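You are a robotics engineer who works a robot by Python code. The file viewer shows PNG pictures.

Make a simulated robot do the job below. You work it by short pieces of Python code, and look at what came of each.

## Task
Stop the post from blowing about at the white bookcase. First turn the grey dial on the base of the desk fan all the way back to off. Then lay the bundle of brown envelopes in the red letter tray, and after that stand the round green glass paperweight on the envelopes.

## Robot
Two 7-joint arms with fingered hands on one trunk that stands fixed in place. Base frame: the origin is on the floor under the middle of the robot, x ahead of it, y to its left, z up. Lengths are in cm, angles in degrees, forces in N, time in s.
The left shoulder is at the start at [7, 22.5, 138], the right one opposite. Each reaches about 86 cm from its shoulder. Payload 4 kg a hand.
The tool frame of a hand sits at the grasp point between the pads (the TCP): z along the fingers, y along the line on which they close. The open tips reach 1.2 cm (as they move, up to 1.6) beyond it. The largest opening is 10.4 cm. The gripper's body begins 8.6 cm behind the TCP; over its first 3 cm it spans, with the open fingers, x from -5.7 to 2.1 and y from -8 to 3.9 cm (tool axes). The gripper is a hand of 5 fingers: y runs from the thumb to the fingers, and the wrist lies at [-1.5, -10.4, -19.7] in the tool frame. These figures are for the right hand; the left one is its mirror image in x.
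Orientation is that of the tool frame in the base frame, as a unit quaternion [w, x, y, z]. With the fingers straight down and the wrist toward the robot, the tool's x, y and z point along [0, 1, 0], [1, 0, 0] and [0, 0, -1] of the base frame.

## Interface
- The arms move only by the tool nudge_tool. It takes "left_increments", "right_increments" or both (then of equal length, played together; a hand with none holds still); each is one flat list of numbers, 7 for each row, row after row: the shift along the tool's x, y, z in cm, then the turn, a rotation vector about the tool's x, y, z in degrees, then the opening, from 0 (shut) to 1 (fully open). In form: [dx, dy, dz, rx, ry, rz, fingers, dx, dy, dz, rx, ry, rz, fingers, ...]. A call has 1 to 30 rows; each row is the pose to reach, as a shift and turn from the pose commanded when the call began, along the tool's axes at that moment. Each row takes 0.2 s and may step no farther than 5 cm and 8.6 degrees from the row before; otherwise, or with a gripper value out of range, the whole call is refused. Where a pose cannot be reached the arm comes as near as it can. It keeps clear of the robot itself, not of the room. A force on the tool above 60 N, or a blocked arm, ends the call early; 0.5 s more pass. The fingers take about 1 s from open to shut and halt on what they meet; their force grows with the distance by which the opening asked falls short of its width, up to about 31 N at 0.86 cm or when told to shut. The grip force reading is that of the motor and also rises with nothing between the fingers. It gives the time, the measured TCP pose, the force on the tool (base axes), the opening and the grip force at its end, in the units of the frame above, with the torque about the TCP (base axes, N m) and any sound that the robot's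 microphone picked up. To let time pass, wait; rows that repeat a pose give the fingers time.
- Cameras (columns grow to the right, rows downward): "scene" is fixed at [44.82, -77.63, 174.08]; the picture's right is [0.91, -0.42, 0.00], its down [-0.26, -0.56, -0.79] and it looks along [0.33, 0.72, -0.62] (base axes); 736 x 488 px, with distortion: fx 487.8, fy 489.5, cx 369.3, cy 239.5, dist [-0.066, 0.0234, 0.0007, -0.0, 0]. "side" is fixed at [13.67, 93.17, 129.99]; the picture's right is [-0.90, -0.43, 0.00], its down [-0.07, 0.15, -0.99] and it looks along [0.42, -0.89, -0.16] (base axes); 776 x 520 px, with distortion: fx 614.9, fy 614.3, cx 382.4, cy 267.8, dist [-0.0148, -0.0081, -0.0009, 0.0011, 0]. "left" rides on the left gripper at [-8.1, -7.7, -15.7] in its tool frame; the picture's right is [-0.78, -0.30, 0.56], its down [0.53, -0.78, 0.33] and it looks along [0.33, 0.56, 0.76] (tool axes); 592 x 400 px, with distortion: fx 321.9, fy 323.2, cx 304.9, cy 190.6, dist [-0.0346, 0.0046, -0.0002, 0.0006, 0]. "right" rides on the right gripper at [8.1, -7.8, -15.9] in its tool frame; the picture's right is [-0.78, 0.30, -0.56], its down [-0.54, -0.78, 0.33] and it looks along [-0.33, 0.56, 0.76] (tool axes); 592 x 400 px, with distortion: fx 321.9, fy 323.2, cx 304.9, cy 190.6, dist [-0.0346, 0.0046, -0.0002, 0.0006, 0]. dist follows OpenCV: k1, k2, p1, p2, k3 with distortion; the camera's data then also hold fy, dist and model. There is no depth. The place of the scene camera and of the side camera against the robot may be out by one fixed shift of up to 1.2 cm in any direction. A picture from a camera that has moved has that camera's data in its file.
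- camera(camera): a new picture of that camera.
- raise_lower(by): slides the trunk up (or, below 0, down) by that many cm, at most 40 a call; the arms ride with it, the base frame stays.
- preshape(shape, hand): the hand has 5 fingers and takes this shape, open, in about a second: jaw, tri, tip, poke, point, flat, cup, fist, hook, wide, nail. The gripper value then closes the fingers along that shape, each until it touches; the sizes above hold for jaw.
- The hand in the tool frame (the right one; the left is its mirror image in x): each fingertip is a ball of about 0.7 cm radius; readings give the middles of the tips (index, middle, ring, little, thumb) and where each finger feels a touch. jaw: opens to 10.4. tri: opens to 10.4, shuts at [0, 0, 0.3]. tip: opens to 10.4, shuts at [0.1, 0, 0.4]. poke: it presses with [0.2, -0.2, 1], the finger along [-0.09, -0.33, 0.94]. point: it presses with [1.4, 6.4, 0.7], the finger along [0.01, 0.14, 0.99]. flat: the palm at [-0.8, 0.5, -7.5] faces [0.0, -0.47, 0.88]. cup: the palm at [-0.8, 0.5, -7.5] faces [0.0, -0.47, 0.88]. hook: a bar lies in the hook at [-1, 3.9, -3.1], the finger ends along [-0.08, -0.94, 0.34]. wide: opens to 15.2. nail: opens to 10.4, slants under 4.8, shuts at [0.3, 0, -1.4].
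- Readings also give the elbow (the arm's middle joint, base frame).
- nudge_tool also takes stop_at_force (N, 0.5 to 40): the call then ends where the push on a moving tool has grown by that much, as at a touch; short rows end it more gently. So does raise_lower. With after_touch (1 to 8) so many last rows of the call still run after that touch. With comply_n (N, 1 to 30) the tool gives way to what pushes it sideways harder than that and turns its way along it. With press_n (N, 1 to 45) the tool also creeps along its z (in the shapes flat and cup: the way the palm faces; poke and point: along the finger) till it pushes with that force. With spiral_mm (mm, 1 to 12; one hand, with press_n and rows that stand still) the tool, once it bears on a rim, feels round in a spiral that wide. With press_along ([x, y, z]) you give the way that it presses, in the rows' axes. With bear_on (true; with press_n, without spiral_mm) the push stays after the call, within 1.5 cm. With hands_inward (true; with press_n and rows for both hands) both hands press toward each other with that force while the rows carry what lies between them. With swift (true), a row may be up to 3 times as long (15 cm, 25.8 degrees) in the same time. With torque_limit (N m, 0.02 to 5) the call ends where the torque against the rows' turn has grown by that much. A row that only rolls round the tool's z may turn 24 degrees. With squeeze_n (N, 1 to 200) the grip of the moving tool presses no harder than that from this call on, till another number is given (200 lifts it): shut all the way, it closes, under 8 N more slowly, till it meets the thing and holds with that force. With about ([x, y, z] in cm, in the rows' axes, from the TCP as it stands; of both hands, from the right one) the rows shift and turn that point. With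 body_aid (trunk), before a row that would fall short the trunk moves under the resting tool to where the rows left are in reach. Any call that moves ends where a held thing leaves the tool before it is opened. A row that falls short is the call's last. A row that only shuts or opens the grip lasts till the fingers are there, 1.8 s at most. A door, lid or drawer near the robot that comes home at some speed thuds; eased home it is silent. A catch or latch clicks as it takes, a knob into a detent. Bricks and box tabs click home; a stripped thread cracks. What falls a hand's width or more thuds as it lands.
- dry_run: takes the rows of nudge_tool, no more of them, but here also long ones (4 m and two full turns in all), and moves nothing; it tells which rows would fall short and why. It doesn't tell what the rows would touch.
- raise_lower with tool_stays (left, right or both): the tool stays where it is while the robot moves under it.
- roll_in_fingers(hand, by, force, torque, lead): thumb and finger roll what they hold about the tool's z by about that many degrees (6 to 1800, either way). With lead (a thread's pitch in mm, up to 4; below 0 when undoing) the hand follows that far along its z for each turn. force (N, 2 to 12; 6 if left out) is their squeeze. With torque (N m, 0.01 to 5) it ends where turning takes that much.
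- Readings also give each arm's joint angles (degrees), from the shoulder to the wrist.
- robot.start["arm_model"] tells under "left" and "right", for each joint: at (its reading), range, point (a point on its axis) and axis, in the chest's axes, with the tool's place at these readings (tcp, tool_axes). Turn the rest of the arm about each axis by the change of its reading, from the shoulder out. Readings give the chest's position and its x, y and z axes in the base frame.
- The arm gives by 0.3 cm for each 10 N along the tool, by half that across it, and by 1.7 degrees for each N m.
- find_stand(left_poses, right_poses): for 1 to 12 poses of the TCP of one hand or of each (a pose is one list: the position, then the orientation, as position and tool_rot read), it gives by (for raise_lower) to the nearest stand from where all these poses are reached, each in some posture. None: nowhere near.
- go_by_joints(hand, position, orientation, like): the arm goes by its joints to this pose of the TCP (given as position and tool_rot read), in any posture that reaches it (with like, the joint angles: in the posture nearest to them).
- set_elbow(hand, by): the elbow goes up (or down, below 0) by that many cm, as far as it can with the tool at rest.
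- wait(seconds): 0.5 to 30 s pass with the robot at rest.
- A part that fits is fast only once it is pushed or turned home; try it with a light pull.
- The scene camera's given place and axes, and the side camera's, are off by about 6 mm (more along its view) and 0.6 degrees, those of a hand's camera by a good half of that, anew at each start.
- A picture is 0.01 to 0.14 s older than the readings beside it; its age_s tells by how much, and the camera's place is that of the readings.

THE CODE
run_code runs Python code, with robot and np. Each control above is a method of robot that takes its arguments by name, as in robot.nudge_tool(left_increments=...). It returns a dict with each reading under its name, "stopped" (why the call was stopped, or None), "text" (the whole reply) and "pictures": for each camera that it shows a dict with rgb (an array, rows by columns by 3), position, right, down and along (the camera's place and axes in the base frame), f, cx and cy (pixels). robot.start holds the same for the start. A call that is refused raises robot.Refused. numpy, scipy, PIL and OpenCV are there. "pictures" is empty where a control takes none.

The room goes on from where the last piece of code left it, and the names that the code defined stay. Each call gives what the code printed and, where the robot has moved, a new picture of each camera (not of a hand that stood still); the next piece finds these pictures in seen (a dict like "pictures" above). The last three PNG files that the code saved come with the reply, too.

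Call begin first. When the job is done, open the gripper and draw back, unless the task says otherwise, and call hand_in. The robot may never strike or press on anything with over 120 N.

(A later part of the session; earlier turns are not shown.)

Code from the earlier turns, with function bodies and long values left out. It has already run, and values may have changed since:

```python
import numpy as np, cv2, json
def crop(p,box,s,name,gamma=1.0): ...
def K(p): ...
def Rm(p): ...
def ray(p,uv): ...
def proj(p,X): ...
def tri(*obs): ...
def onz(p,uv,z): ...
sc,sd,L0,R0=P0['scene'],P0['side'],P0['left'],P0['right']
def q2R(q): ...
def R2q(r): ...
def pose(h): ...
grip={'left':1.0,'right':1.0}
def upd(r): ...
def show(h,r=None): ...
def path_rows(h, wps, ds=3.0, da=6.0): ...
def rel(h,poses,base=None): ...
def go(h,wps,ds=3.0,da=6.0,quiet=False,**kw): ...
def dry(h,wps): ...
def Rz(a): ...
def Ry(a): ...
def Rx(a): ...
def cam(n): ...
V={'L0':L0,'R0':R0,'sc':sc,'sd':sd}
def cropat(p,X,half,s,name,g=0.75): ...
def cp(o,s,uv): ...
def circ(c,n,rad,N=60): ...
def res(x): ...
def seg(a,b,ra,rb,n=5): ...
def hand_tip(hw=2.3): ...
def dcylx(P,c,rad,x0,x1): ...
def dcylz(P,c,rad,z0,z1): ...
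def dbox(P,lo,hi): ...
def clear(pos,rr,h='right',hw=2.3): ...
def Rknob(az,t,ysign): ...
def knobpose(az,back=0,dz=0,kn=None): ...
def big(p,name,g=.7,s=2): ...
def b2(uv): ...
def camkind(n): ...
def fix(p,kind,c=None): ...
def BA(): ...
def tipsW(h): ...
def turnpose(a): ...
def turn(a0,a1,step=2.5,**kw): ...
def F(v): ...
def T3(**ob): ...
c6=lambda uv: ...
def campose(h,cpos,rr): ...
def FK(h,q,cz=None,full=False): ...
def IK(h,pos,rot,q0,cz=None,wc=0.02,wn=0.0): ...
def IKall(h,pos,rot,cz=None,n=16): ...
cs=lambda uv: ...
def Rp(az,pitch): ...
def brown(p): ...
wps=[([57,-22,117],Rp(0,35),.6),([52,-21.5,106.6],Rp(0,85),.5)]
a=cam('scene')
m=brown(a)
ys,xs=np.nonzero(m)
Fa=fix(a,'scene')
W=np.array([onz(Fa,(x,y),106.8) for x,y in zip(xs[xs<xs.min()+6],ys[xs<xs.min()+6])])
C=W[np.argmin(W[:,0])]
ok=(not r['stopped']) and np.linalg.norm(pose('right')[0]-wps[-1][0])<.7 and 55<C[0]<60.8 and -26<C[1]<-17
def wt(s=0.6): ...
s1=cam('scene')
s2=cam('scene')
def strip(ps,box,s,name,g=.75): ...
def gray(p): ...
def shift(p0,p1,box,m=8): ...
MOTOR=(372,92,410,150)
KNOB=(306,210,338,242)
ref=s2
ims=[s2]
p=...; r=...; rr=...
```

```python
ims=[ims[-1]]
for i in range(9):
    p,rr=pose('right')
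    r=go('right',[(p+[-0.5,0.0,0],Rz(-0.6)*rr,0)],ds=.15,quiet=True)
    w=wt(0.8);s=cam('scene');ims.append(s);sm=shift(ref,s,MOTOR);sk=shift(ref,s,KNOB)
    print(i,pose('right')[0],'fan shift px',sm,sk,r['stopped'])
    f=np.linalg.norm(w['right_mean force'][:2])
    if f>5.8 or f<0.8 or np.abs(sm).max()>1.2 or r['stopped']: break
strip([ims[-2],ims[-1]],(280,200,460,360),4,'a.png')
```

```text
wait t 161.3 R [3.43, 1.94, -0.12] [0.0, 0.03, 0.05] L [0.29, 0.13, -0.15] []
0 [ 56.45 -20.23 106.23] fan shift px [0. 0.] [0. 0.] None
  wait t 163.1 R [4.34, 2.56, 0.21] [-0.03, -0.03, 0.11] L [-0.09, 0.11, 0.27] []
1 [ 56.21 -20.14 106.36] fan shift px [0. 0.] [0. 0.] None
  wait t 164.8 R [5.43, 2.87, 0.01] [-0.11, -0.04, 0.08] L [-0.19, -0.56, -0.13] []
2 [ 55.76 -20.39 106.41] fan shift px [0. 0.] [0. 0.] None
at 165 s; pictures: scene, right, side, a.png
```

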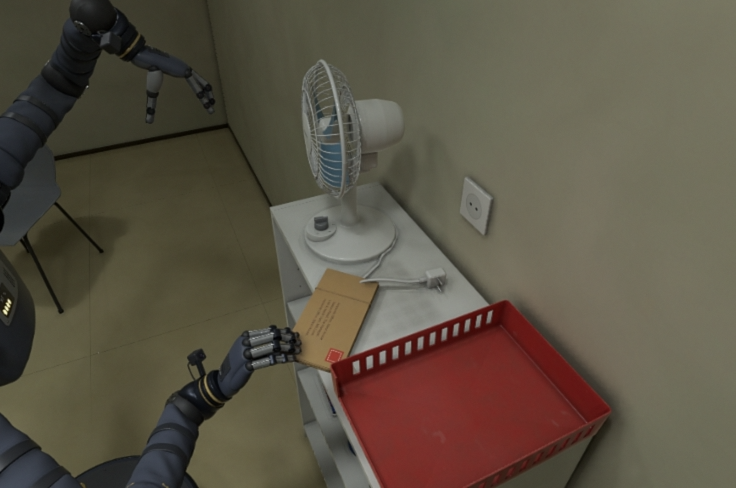

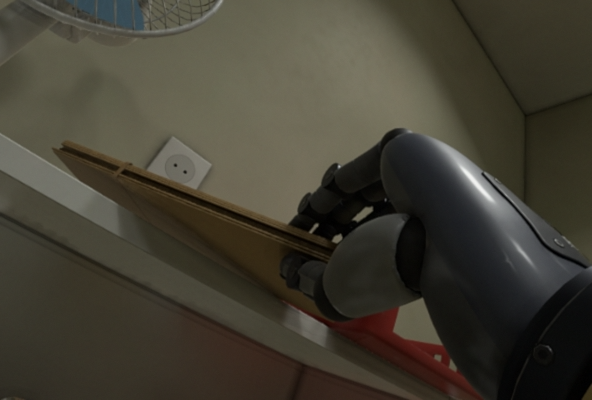

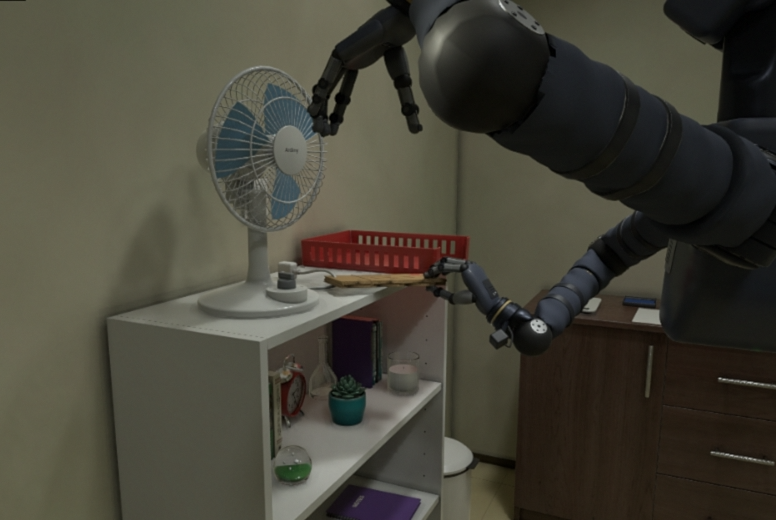

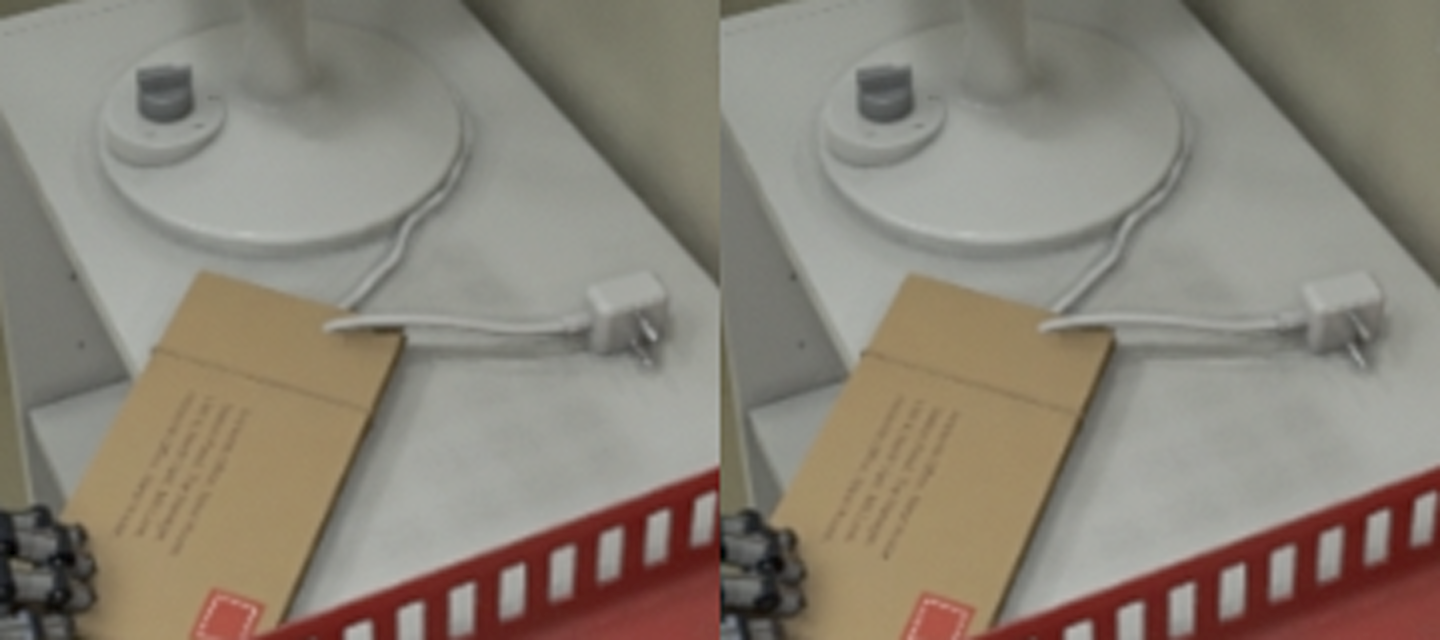

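```python
ims=[ims[-1]]
for i in range(12):
    w=wt(1.2);s=cam('scene');ims.append(s);sm=shift(ref,s,MOTOR);sk=shift(ref,s,KNOB)
    f=np.linalg.norm(w['right_mean force'][:2])
    print(i,pose('right')[0],round(f,1),'fan shift px',sm,sk)
    if f>7.5 or f<0.8 or np.abs(sm).max()>1.2: break
    if f<6.3:
        p,rr=pose('right')
        r=go('right',[(p+[-0.4,-0.05,0],Rz(-0.3)*rr,0)],ds=.12,quiet=True)
        if r['stopped']: print(r['stopped']);break
strip([ims[-2],ims[-1]],(280,200,460,360),4,'a.png')
```

```text
wait t 166.0 R [5.15, 3.18, 0.38] [-0.09, 0.01, 0.07] L [-0.07, 0.07, -0.14] []
0 [ 55.76 -20.39 106.4 ] 6.1 fan shift px [0. 0.] [0. 0.]
  wait t 168.5 R [3.43, 1.62, 0.08] [-0.04, -0.01, 0.0] L [-0.17, -0.13, 0.0] []
1 [ 55.04 -20.42 106.35] 3.8 fan shift px [0. 0.] [0. 0.]
  wait t 170.7 R [1.82, 1.41, 0.11] [-0.05, -0.02, 0.01] L [-0.03, -0.05, 0.43] []
2 [ 54.72 -20.34 106.4 ] 2.3 fan shift px [0. 0.] [0. 0.]
  wait t 173.0 R [-0.02, -0.21, 0.18] [-0.05, -0.05, -0.05] L [-0.04, 0.1, 0.07] []
3 [ 54.13 -20.46 106.31] 0.2 fan shift px [0. 0.] [0. 0.]
at 173 s; pictures: scene, right, side, a.png
```

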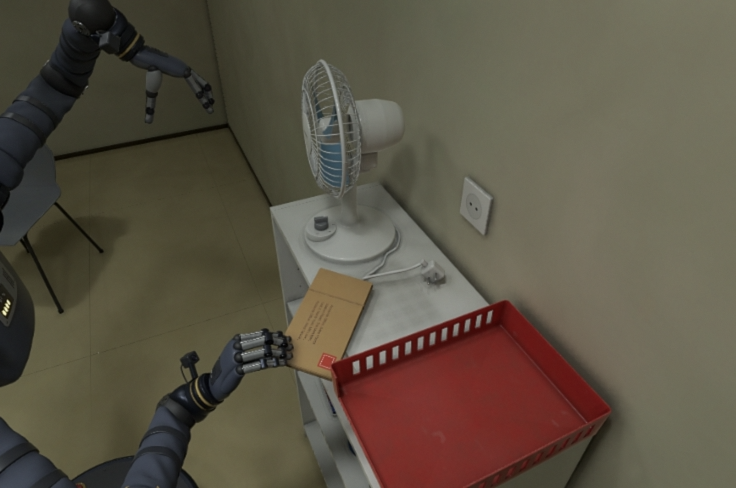

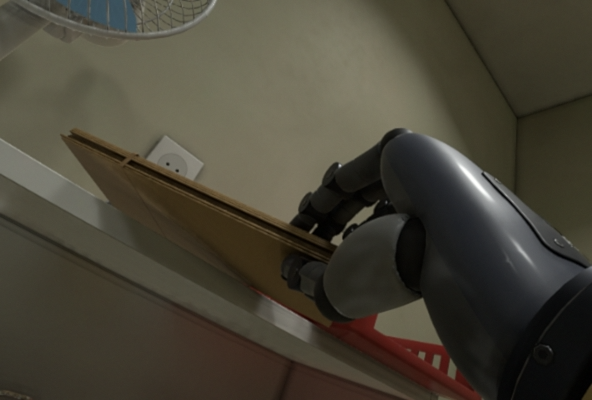

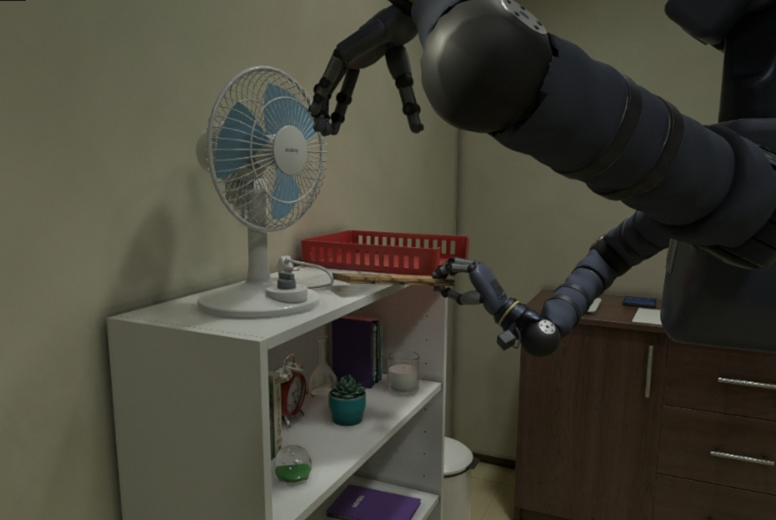

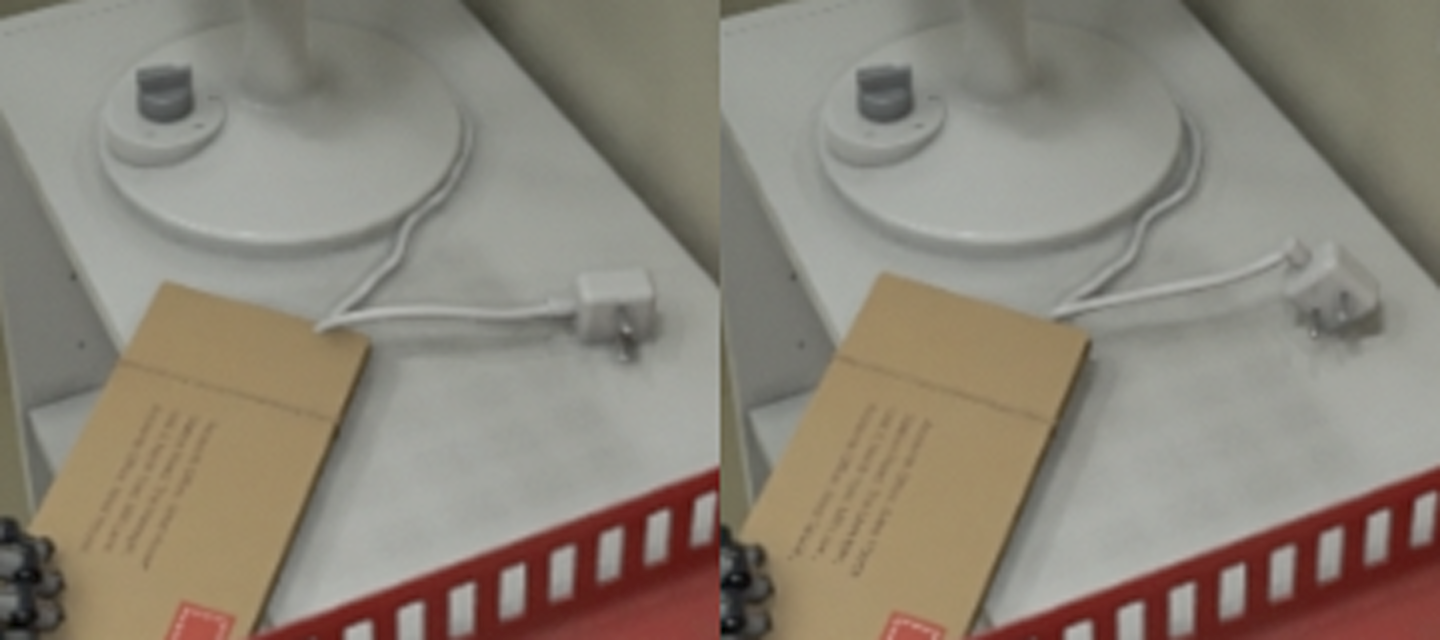

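```python
p,rr=pose('right')
go('right',[(p+[-2.5,-0.3,0],rr,0)],ds=.25,stop_at_force=4);wt(1.5)
s=cam('scene');V['sc6']=s;crop(s,(240,190,500,400),4,'a.png',.75)
V['sd6']=cam('side');crop(V['sd6'],(190,210,520,340),4,'c.png',.7)
```

```text
right t 175.7 pos [ 51.67 -20.81 106.41] F [-1.0, -1.1, 0.0] T [-0.02, -0.02, 0.02] w 1.18 gf 22.8 stop None
    right_touch: [[0.59, 0.87, 0.35], [-1.07, 0.59, 0.41], [-2.75, 0.31, 0.0], -, [-0.18, -0.74, 0.21]]
   err [ 0.04 -0.05  0.1 ] 0.0 J [46.6, 51.6, -96.9, 117.1, -77.5, -95.3, 110.9] elbow [23.2, -47.13, 110.07]
  wait t 177.2 R [0.06, -0.12, 0.05] [-0.02, 0.01, -0.02] L [-0.16, -0.07, 0.1] []
at 177 s; pictures: scene, right, side, a.png, c.png
```

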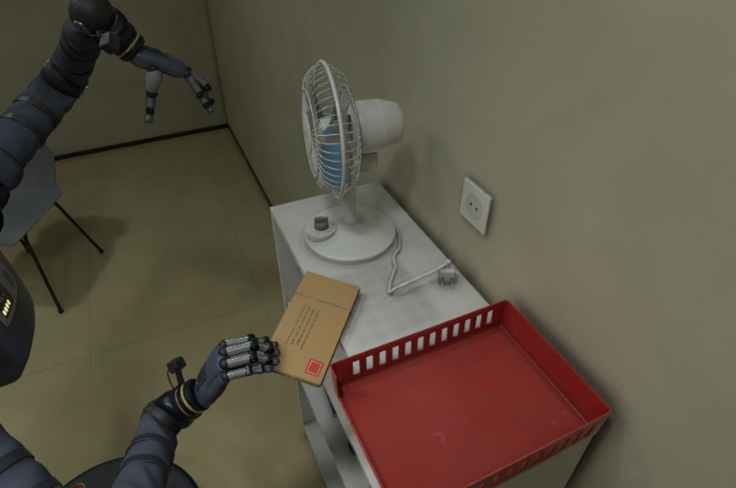

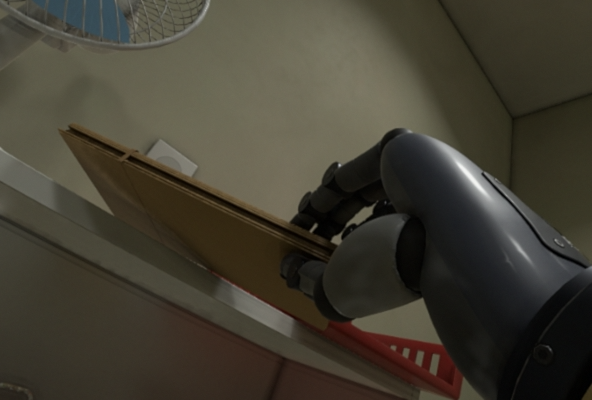

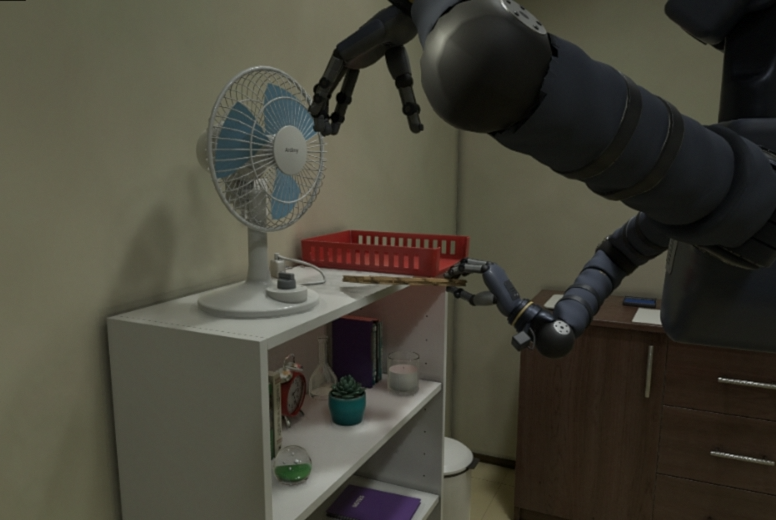

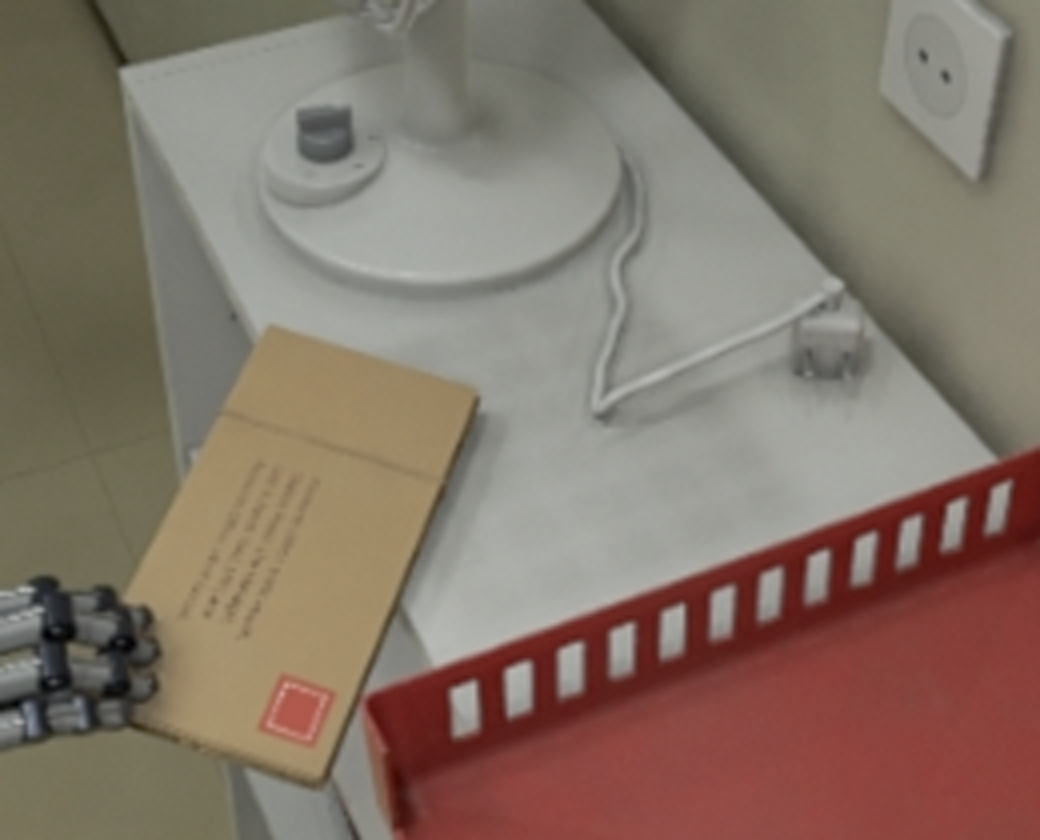

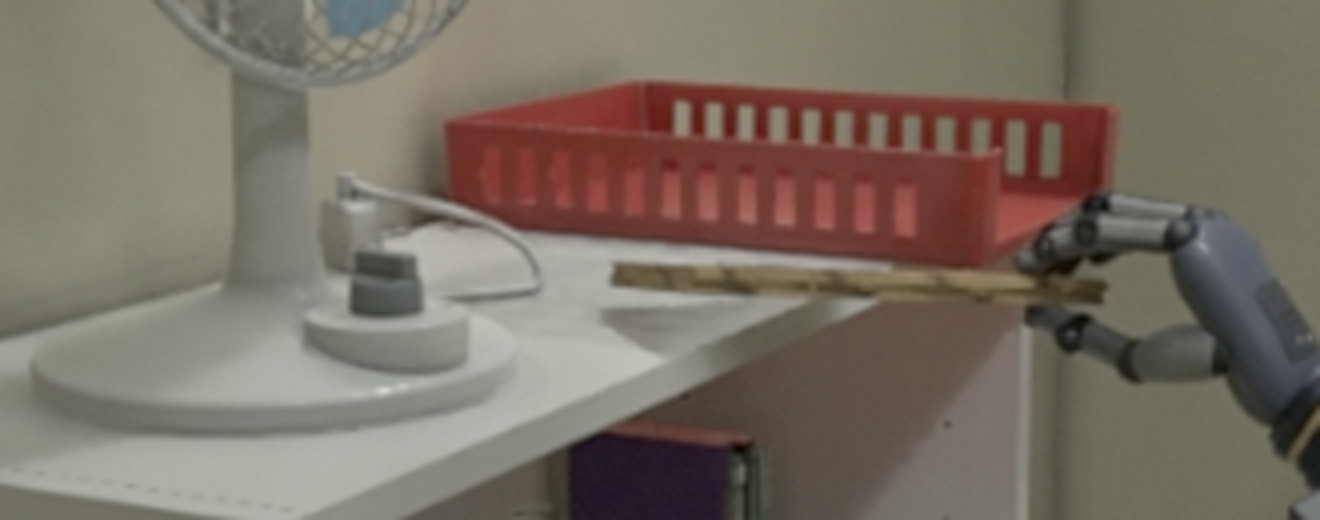

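```python
V['sc0']=sc;V['sd0']=sd
print('tray now BL',onz(F('sc6'),(506,300),111.28),'BR',onz(F('sc6'),(610,410),111.26),'FL',onz(F('sc6'),(331,363),111.28))
print('tray was BL',onz(F('sc'),(497,287),111.28),'BR',onz(F('sc'),(596,391),111.26),'FL',onz(F('sc'),(326,347),111.28))
p,rr=pose('right')
go('right',[(p+[1.5,1.0,2.2],Rx(-5)*rr,0)],ds=.4);wt(1)
V['sc7']=cam('scene');V['sd7']=cam('side');V['R17']=cam('right')
crop(V['sc7'],(230,240,620,488),3,'a.png',.75);crop(V['sd7'],(280,210,520,320),5,'b.png',.7);big(V['R17'],'c.png')
```

```text
tray now BL [ 92.49 -30.69 111.28] BR [ 92.63 -55.45 111.26] FL [ 58.99 -30.64 111.28]
tray was BL [ 93.04 -27.24 111.28] BR [ 93.15 -52.12 111.26] FL [ 59.4  -27.33 111.28]
right t 179.3 pos [ 53.16 -19.87 108.47] F [-0.2, 0.3, -0.6] T [-0.05, 0.1, -0.01] w 1.19 gf 21.9 stop None
    right_touch: [[0.58, 0.94, 0.32], [-1.05, 0.6, 0.35], [-2.71, 0.24, -0.06], -, [0.03, -0.61, 0.18]]
   err [-0.01 -0.07 -0.16] 0.4 J [50.4, 51.4, -96.7, 118.3, -75.0, -91.8, 105.3] elbow [23.99, -46.98, 111.59]
  wait t 180.3 R [-0.16, -0.1, -0.76] [-0.01, 0.09, 0.0] L [0.11, 0.3, 0.03] []
at 180 s; pictures: scene, right, side, a.png, b.png, c.png
```

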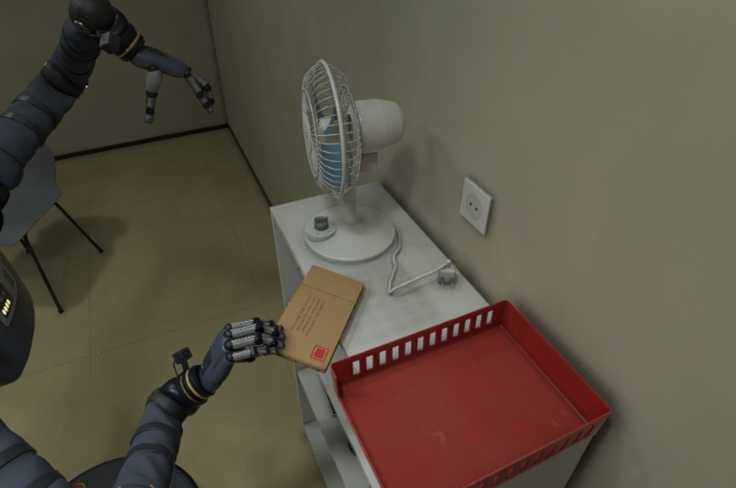

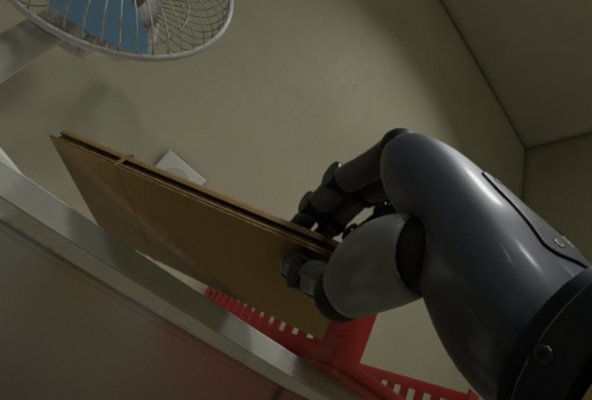

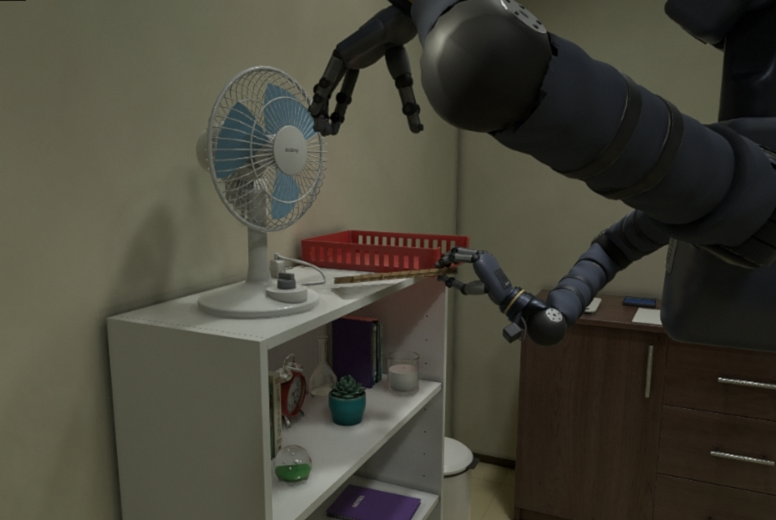

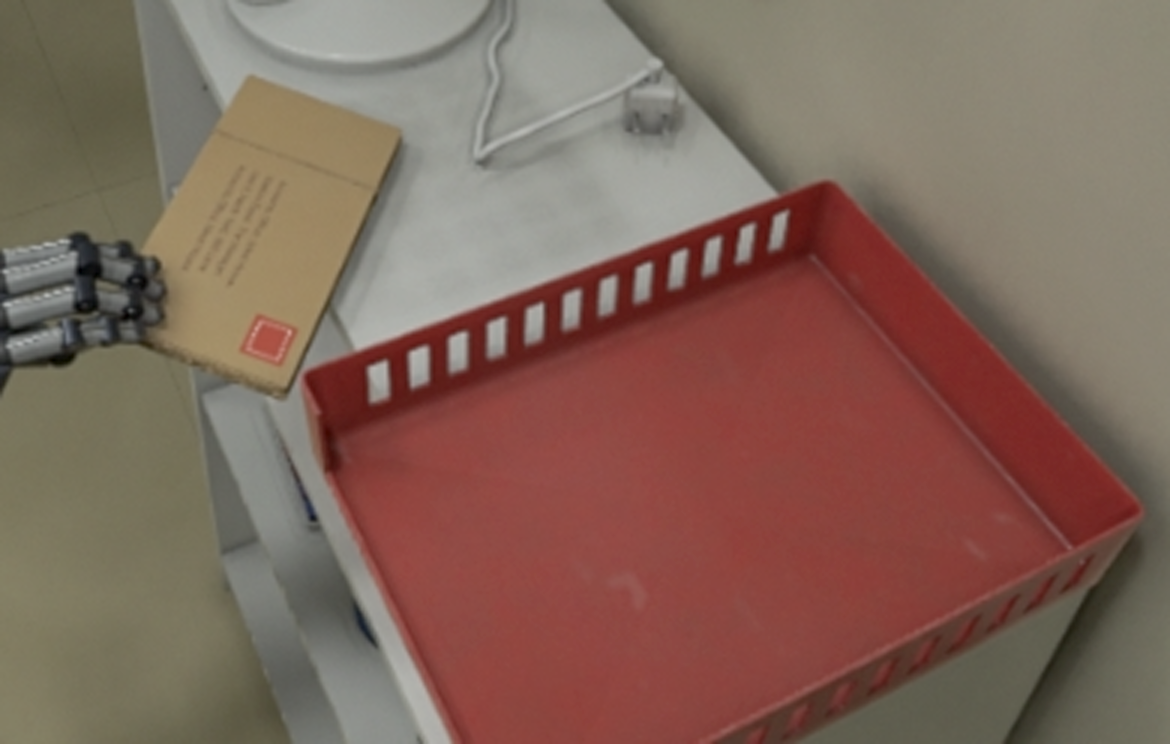

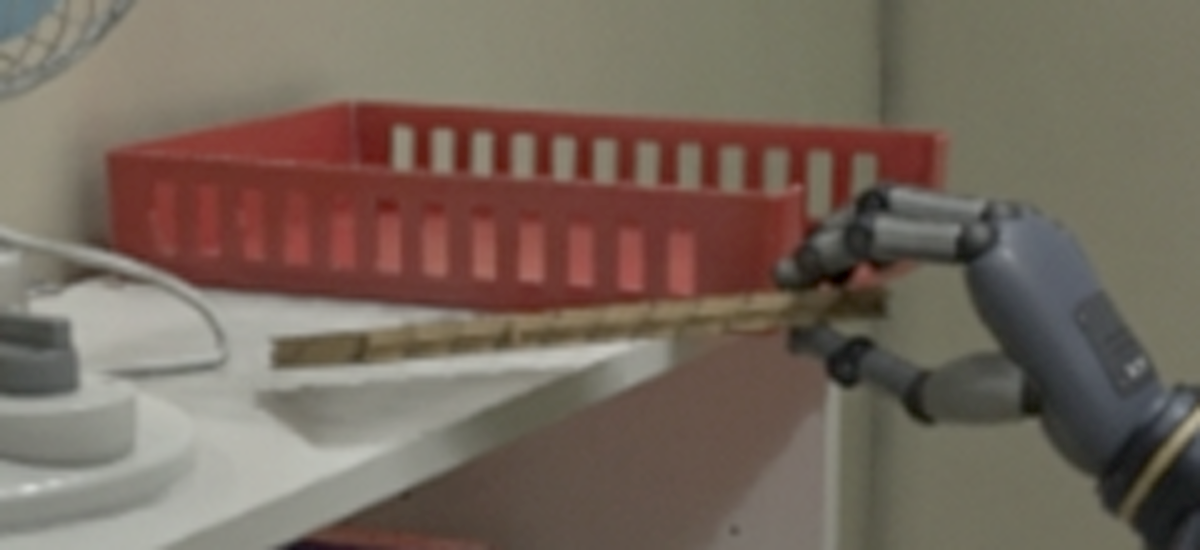

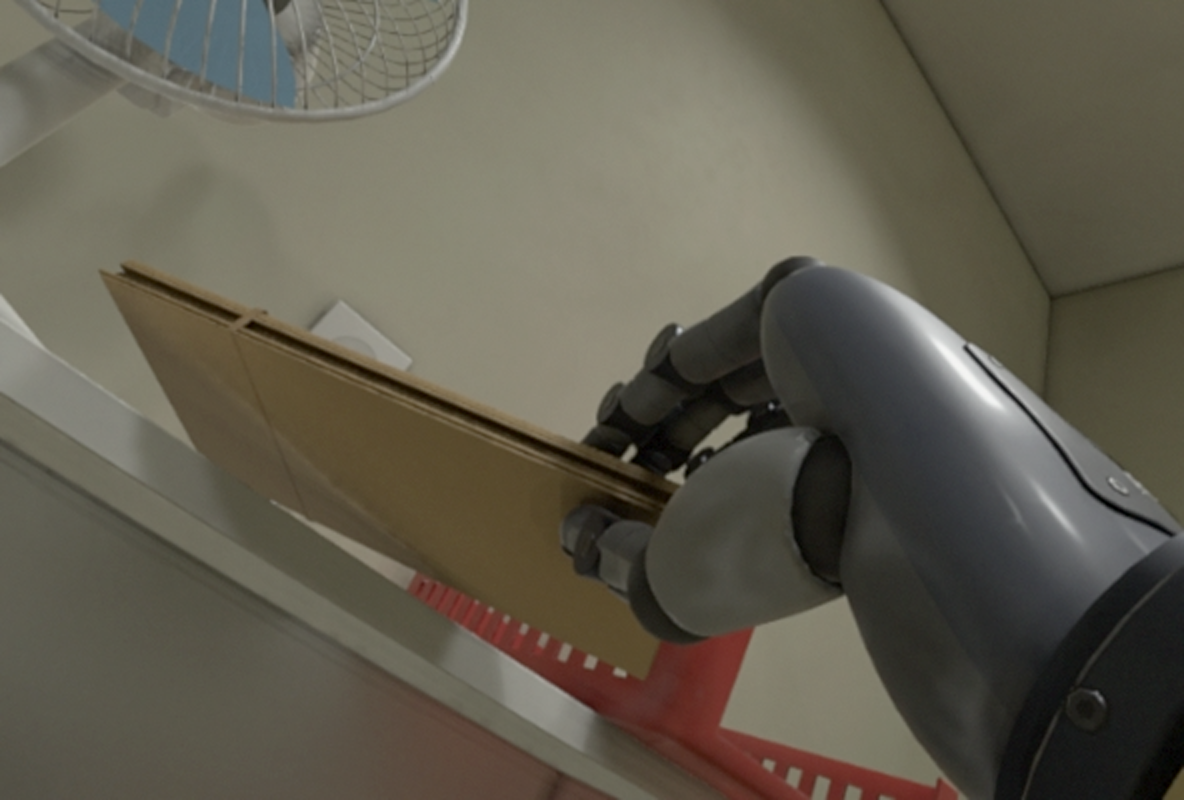

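```python
c7=lambda uv:cp((230,240),3,uv); d7=lambda uv:cp((280,210),5,uv)
BLc=T3(sc7=c7((250,75)),sd7=d7((272,342)),R17=b2((130,261)));print('BL',BLc)
print('BR',onz(F('sc7'),c7((402,130)),106.25))
print('FR',T3(sc7=c7((286,390)),R17=b2((649,672))))
print('FL by side',T3(sd7=d7((886,290)),sc7=c7((118,322))))
print('kink',T3(sc7=c7((481,157)),sd7=d7((222,360))))
print('plug relief top',T3(sc7=c7((655,66)),sd6=cp((190,210),4,(346,176))))
print('cord pts',[onz(F('sc7'),c7(u),105.2) for u in [(485,130),(495,80),(492,50),(507,20)]])
print(pose('right')[0],pose('right')[1].as_matrix().round(2))
```

```text
BL (array([ 66.5 ,  -3.84, 108.85]), [1.43, 1.58, 0.94])
BR [ 73.25 -11.1  106.25]
FR (array([ 58.55, -28.29, 106.62]), [0.24, 0.24])
FL by side (array([ 50.98, -21.81, 109.11]), [0.25, 0.25])
kink (array([ 77.18, -14.92, 105.35]), [0.17, 0.17])
plug relief top (array([ 89.5 , -16.11, 110.1 ]), [0.07, 0.07])
cord pts [array([ 78.84, -12.4 , 105.2 ]), array([ 81.79,  -8.07, 105.2 ]), array([ 83.08,  -5.04, 105.2 ]), array([ 85.66,  -2.4 , 105.2 ])]
[ 53.17 -19.84 108.5 ] [[ 0.13  0.1   0.99]
 [ 0.99  0.08 -0.14]
 [-0.09  0.99 -0.08]]
at 180 s; pictures: none, as the robot has not moved
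```

```python
p,rr=pose('right')
r1=Ry(-3)*Rx(-4)*rr
go('right',[([58.2,-19.2,107.6],r1,0)],ds=.5,stop_at_force=4)
go('right',[([58.2,-19.2,105.75],r1,0)],ds=.3,stop_at_force=3);wt()
s=cam('scene');crop(s,(240,190,500,400),4,'a.png',.75);crop(cam('side'),(280,210,520,320),5,'b.png',.7)
```

```text
right t 183.0 pos [ 58.2  -19.12 107.68] F [0.0, 0.1, -1.2] T [0.0, 0.08, -0.03] w 1.21 gf 21.7 stop None
    right_touch: [[0.69, 0.94, 0.29], [-0.89, 0.57, 0.23], [-2.69, 0.35, -0.07], -, [-0.09, -0.58, 0.18]]
   err [0.   0.08 0.08] 0.1 J [52.2, 46.5, -95.0, 106.3, -76.1, -87.3, 108.6] elbow [25.92, -45.31, 110.74]
right t 184.9 pos [ 58.11 -19.33 105.79] F [-0.1, 0.0, 0.2] T [-0.03, -0.02, 0.01] w 1.21 gf 22.2 stop None
    right_touch: [[0.61, 0.82, 0.2], [-0.91, 0.55, 0.23], [-2.74, 0.32, -0.02], -, [-0.06, -0.73, 0.22]]
   err [-0.09 -0.13  0.04] 0.6 J [51.5, 45.3, -96.7, 103.0, -77.6, -89.0, 110.8] elbow [25.93, -44.64, 110.32]
  wait t 185.5 R [-0.09, -0.07, 0.34] [-0.09, -0.06, 0.03] L [0.03, 0.15, 0.32] []
at 185 s; pictures: scene, right, side, a.png, b.png
```

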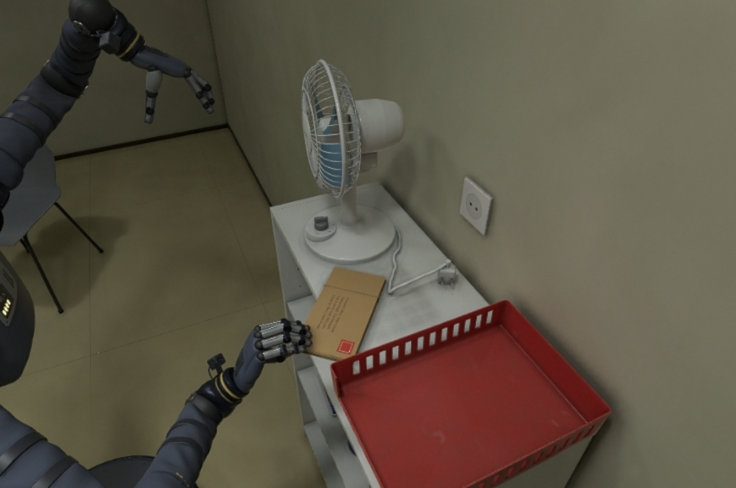

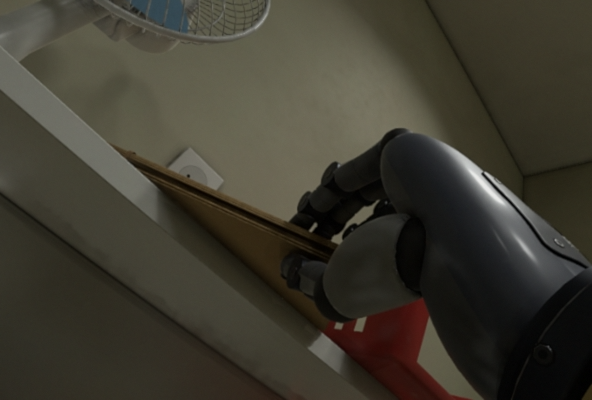

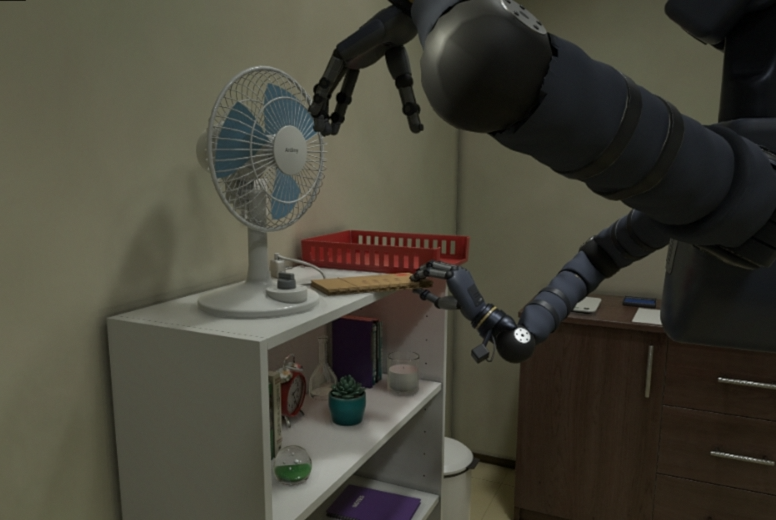

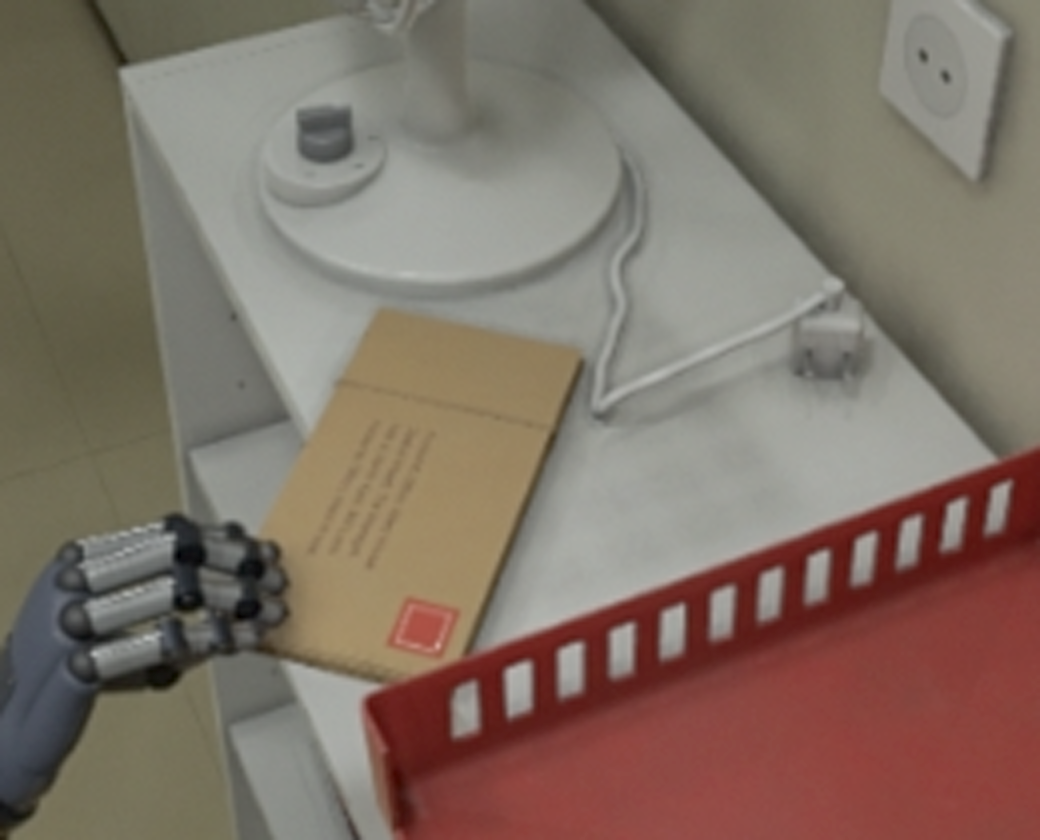

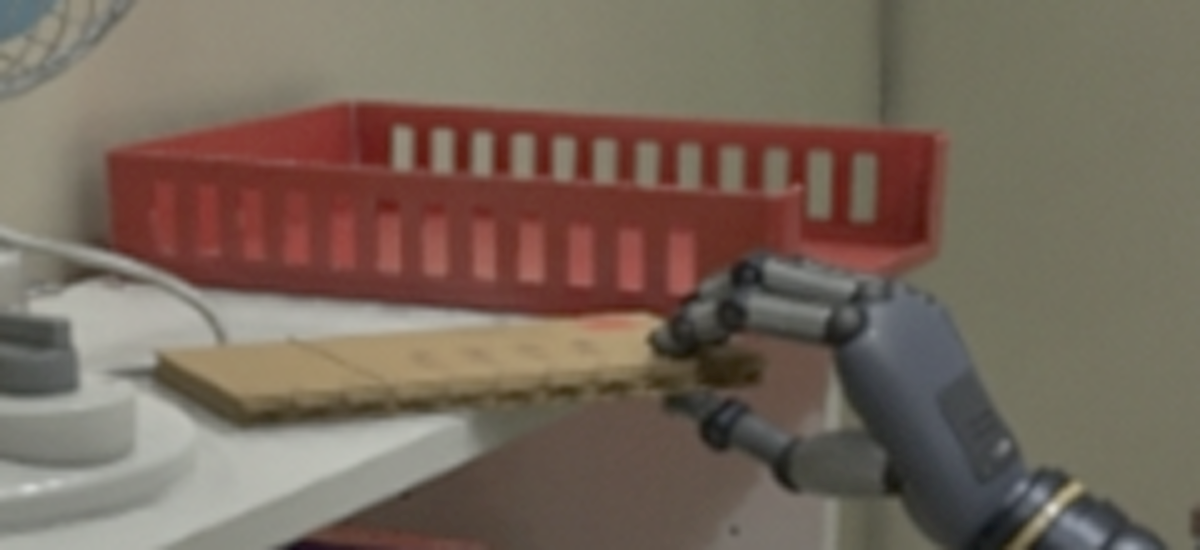

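```python
V['sc8']=s;c8=lambda uv:cp((240,190),4,uv)
BL=onz(F('sc8'),c8((381,310)),106.2);BR=onz(F('sc8'),c8((583,352)),106.2);E=onz(F('sc8'),c8((466,648)),106.2)
v=(BL-BR);print(BL,BR,np.linalg.norm(v));v/=np.linalg.norm(v);u=np.array([v[1],-v[0],0]);print(u,(BR-E)/np.linalg.norm(BR-E))
COM=(BL+BR)/2-10.9*u;print('COM',COM)
if COM[0]>66:
    r=upd(robot.nudge_tool(right_increments=sum([[0,0,0,0,0,0,g] for g in (.1,.13,.17,.22,.27,.3,.3)],[])));grip['right']=.3;show('right',r)
    s=cam('scene');crop(s,(240,190,500,400),4,'a.png',.75)
    PP=COM-6.2*u+1.3*v;print(PP)
```

```text
[ 69.77  -4.17 106.2 ] [ 77.94 -11.42 106.2 ] 10.9229757850139
[0.66373854 0.74796467 0.        ] [0.65408143 0.75642414 0.        ]
COM [ 66.62024991 -15.94781492 106.2       ]
right t 188.0 pos [ 58.13 -19.32 105.78] F [-0.7, -0.2, 0.6] T [0.01, 0.0, -0.02] w 4.45 gf 0.0 stop None
[ 61.53271689 -19.72233579 106.2       ]
at 188 s; pictures: scene, right, side, a.png
```

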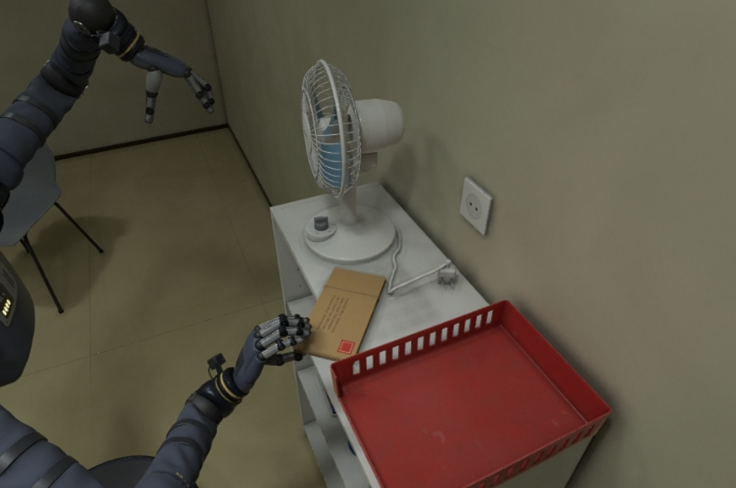

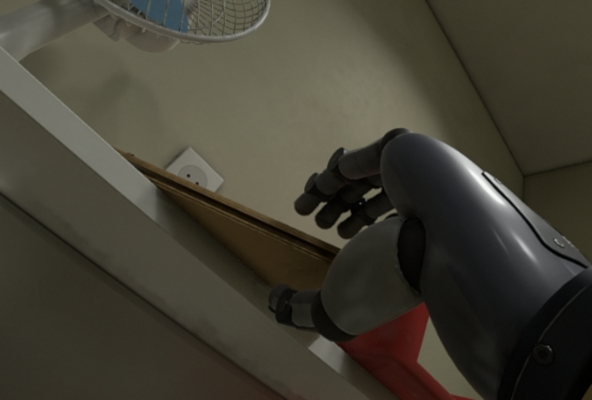

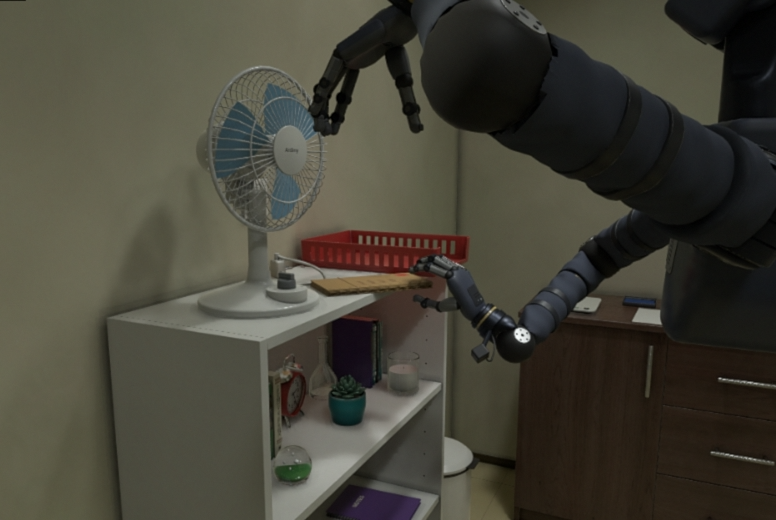

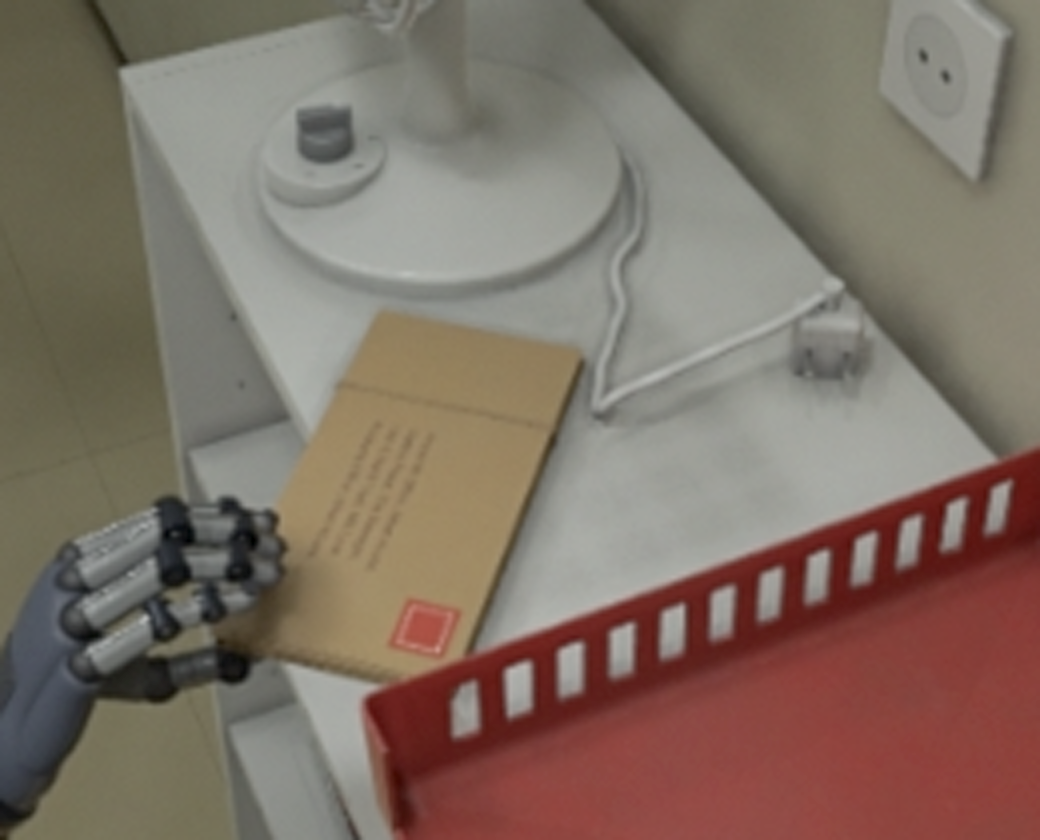

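```python
RP=Rx(-4)*Rp(-8,88);PP=np.array([61.6,-19.6,105.7])
go('right',[(PP,RP,.3)],ds=.5,da=1.5,stop_at_force=3)
r=upd(robot.nudge_tool(right_increments=sum([[0,0,0,0,0,0,g] for g in (.22,.16,.1,.05,0,0,0)],[]),squeeze_n=24));grip['right']=0;show('right',r)
go('right',[(PP+[-0.3,0,3],Ry(-4)*RP,0)],ds=.4);wt(1.5)
V['sc9']=cam('scene');V['sd9']=cam('side');V['R18']=cam('right')
crop(V['sc9'],(240,190,500,400),4,'a.png',.75);crop(V['sd9'],(280,210,520,320),5,'b.png',.7);big(V['R18'],'c.png')
```

```text
right t 189.9 pos [ 61.58 -19.46 105.63] F [0.0, 0.3, -1.8] T [0.0, -0.03, -0.02] w 4.45 gf 0.2 stop None
   err [-0.02  0.14 -0.07] 0.2 J [51.8, 41.8, -93.4, 96.4, -74.7, -87.3, 117.2] elbow [27.1, -42.85, 109.67]
right t 192.3 pos [ 61.56 -19.41 105.63] F [0.0, -0.7, 0.4] T [-0.01, -0.02, 0.03] w 1.49 gf 24.3 stop None
    right_touch: [[0.6, 0.97, 0.41], [-1.0, 0.95, 0.26], [-2.66, 0.66, 0.01], -, [0.1, -0.51, 0.13]]
right t 194.2 pos [ 61.46 -19.77 108.69] F [0.0, -0.1, -2.1] T [0.0, 0.03, -0.04] w 1.42 gf 23.9 stop None
    right_touch: [[0.67, 1.1, 0.27], [-0.98, 0.89, 0.35], [-2.8, 0.76, -0.02], -, [0.06, -0.57, 0.08]]
   err [ 0.16 -0.17 -0.01] 0.2 J [53.5, 42.6, -93.1, 98.0, -76.4, -88.6, 116.5] elbow [27.67, -43.31, 110.49]
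  wait t 195.7 R [-0.2, -0.11, -0.8] [0.0, 0.05, 0.02] L [-0.12, -0.06, -0.02] []
at 196 s; pictures: scene, right, side, a.png, b.png, c.png
```

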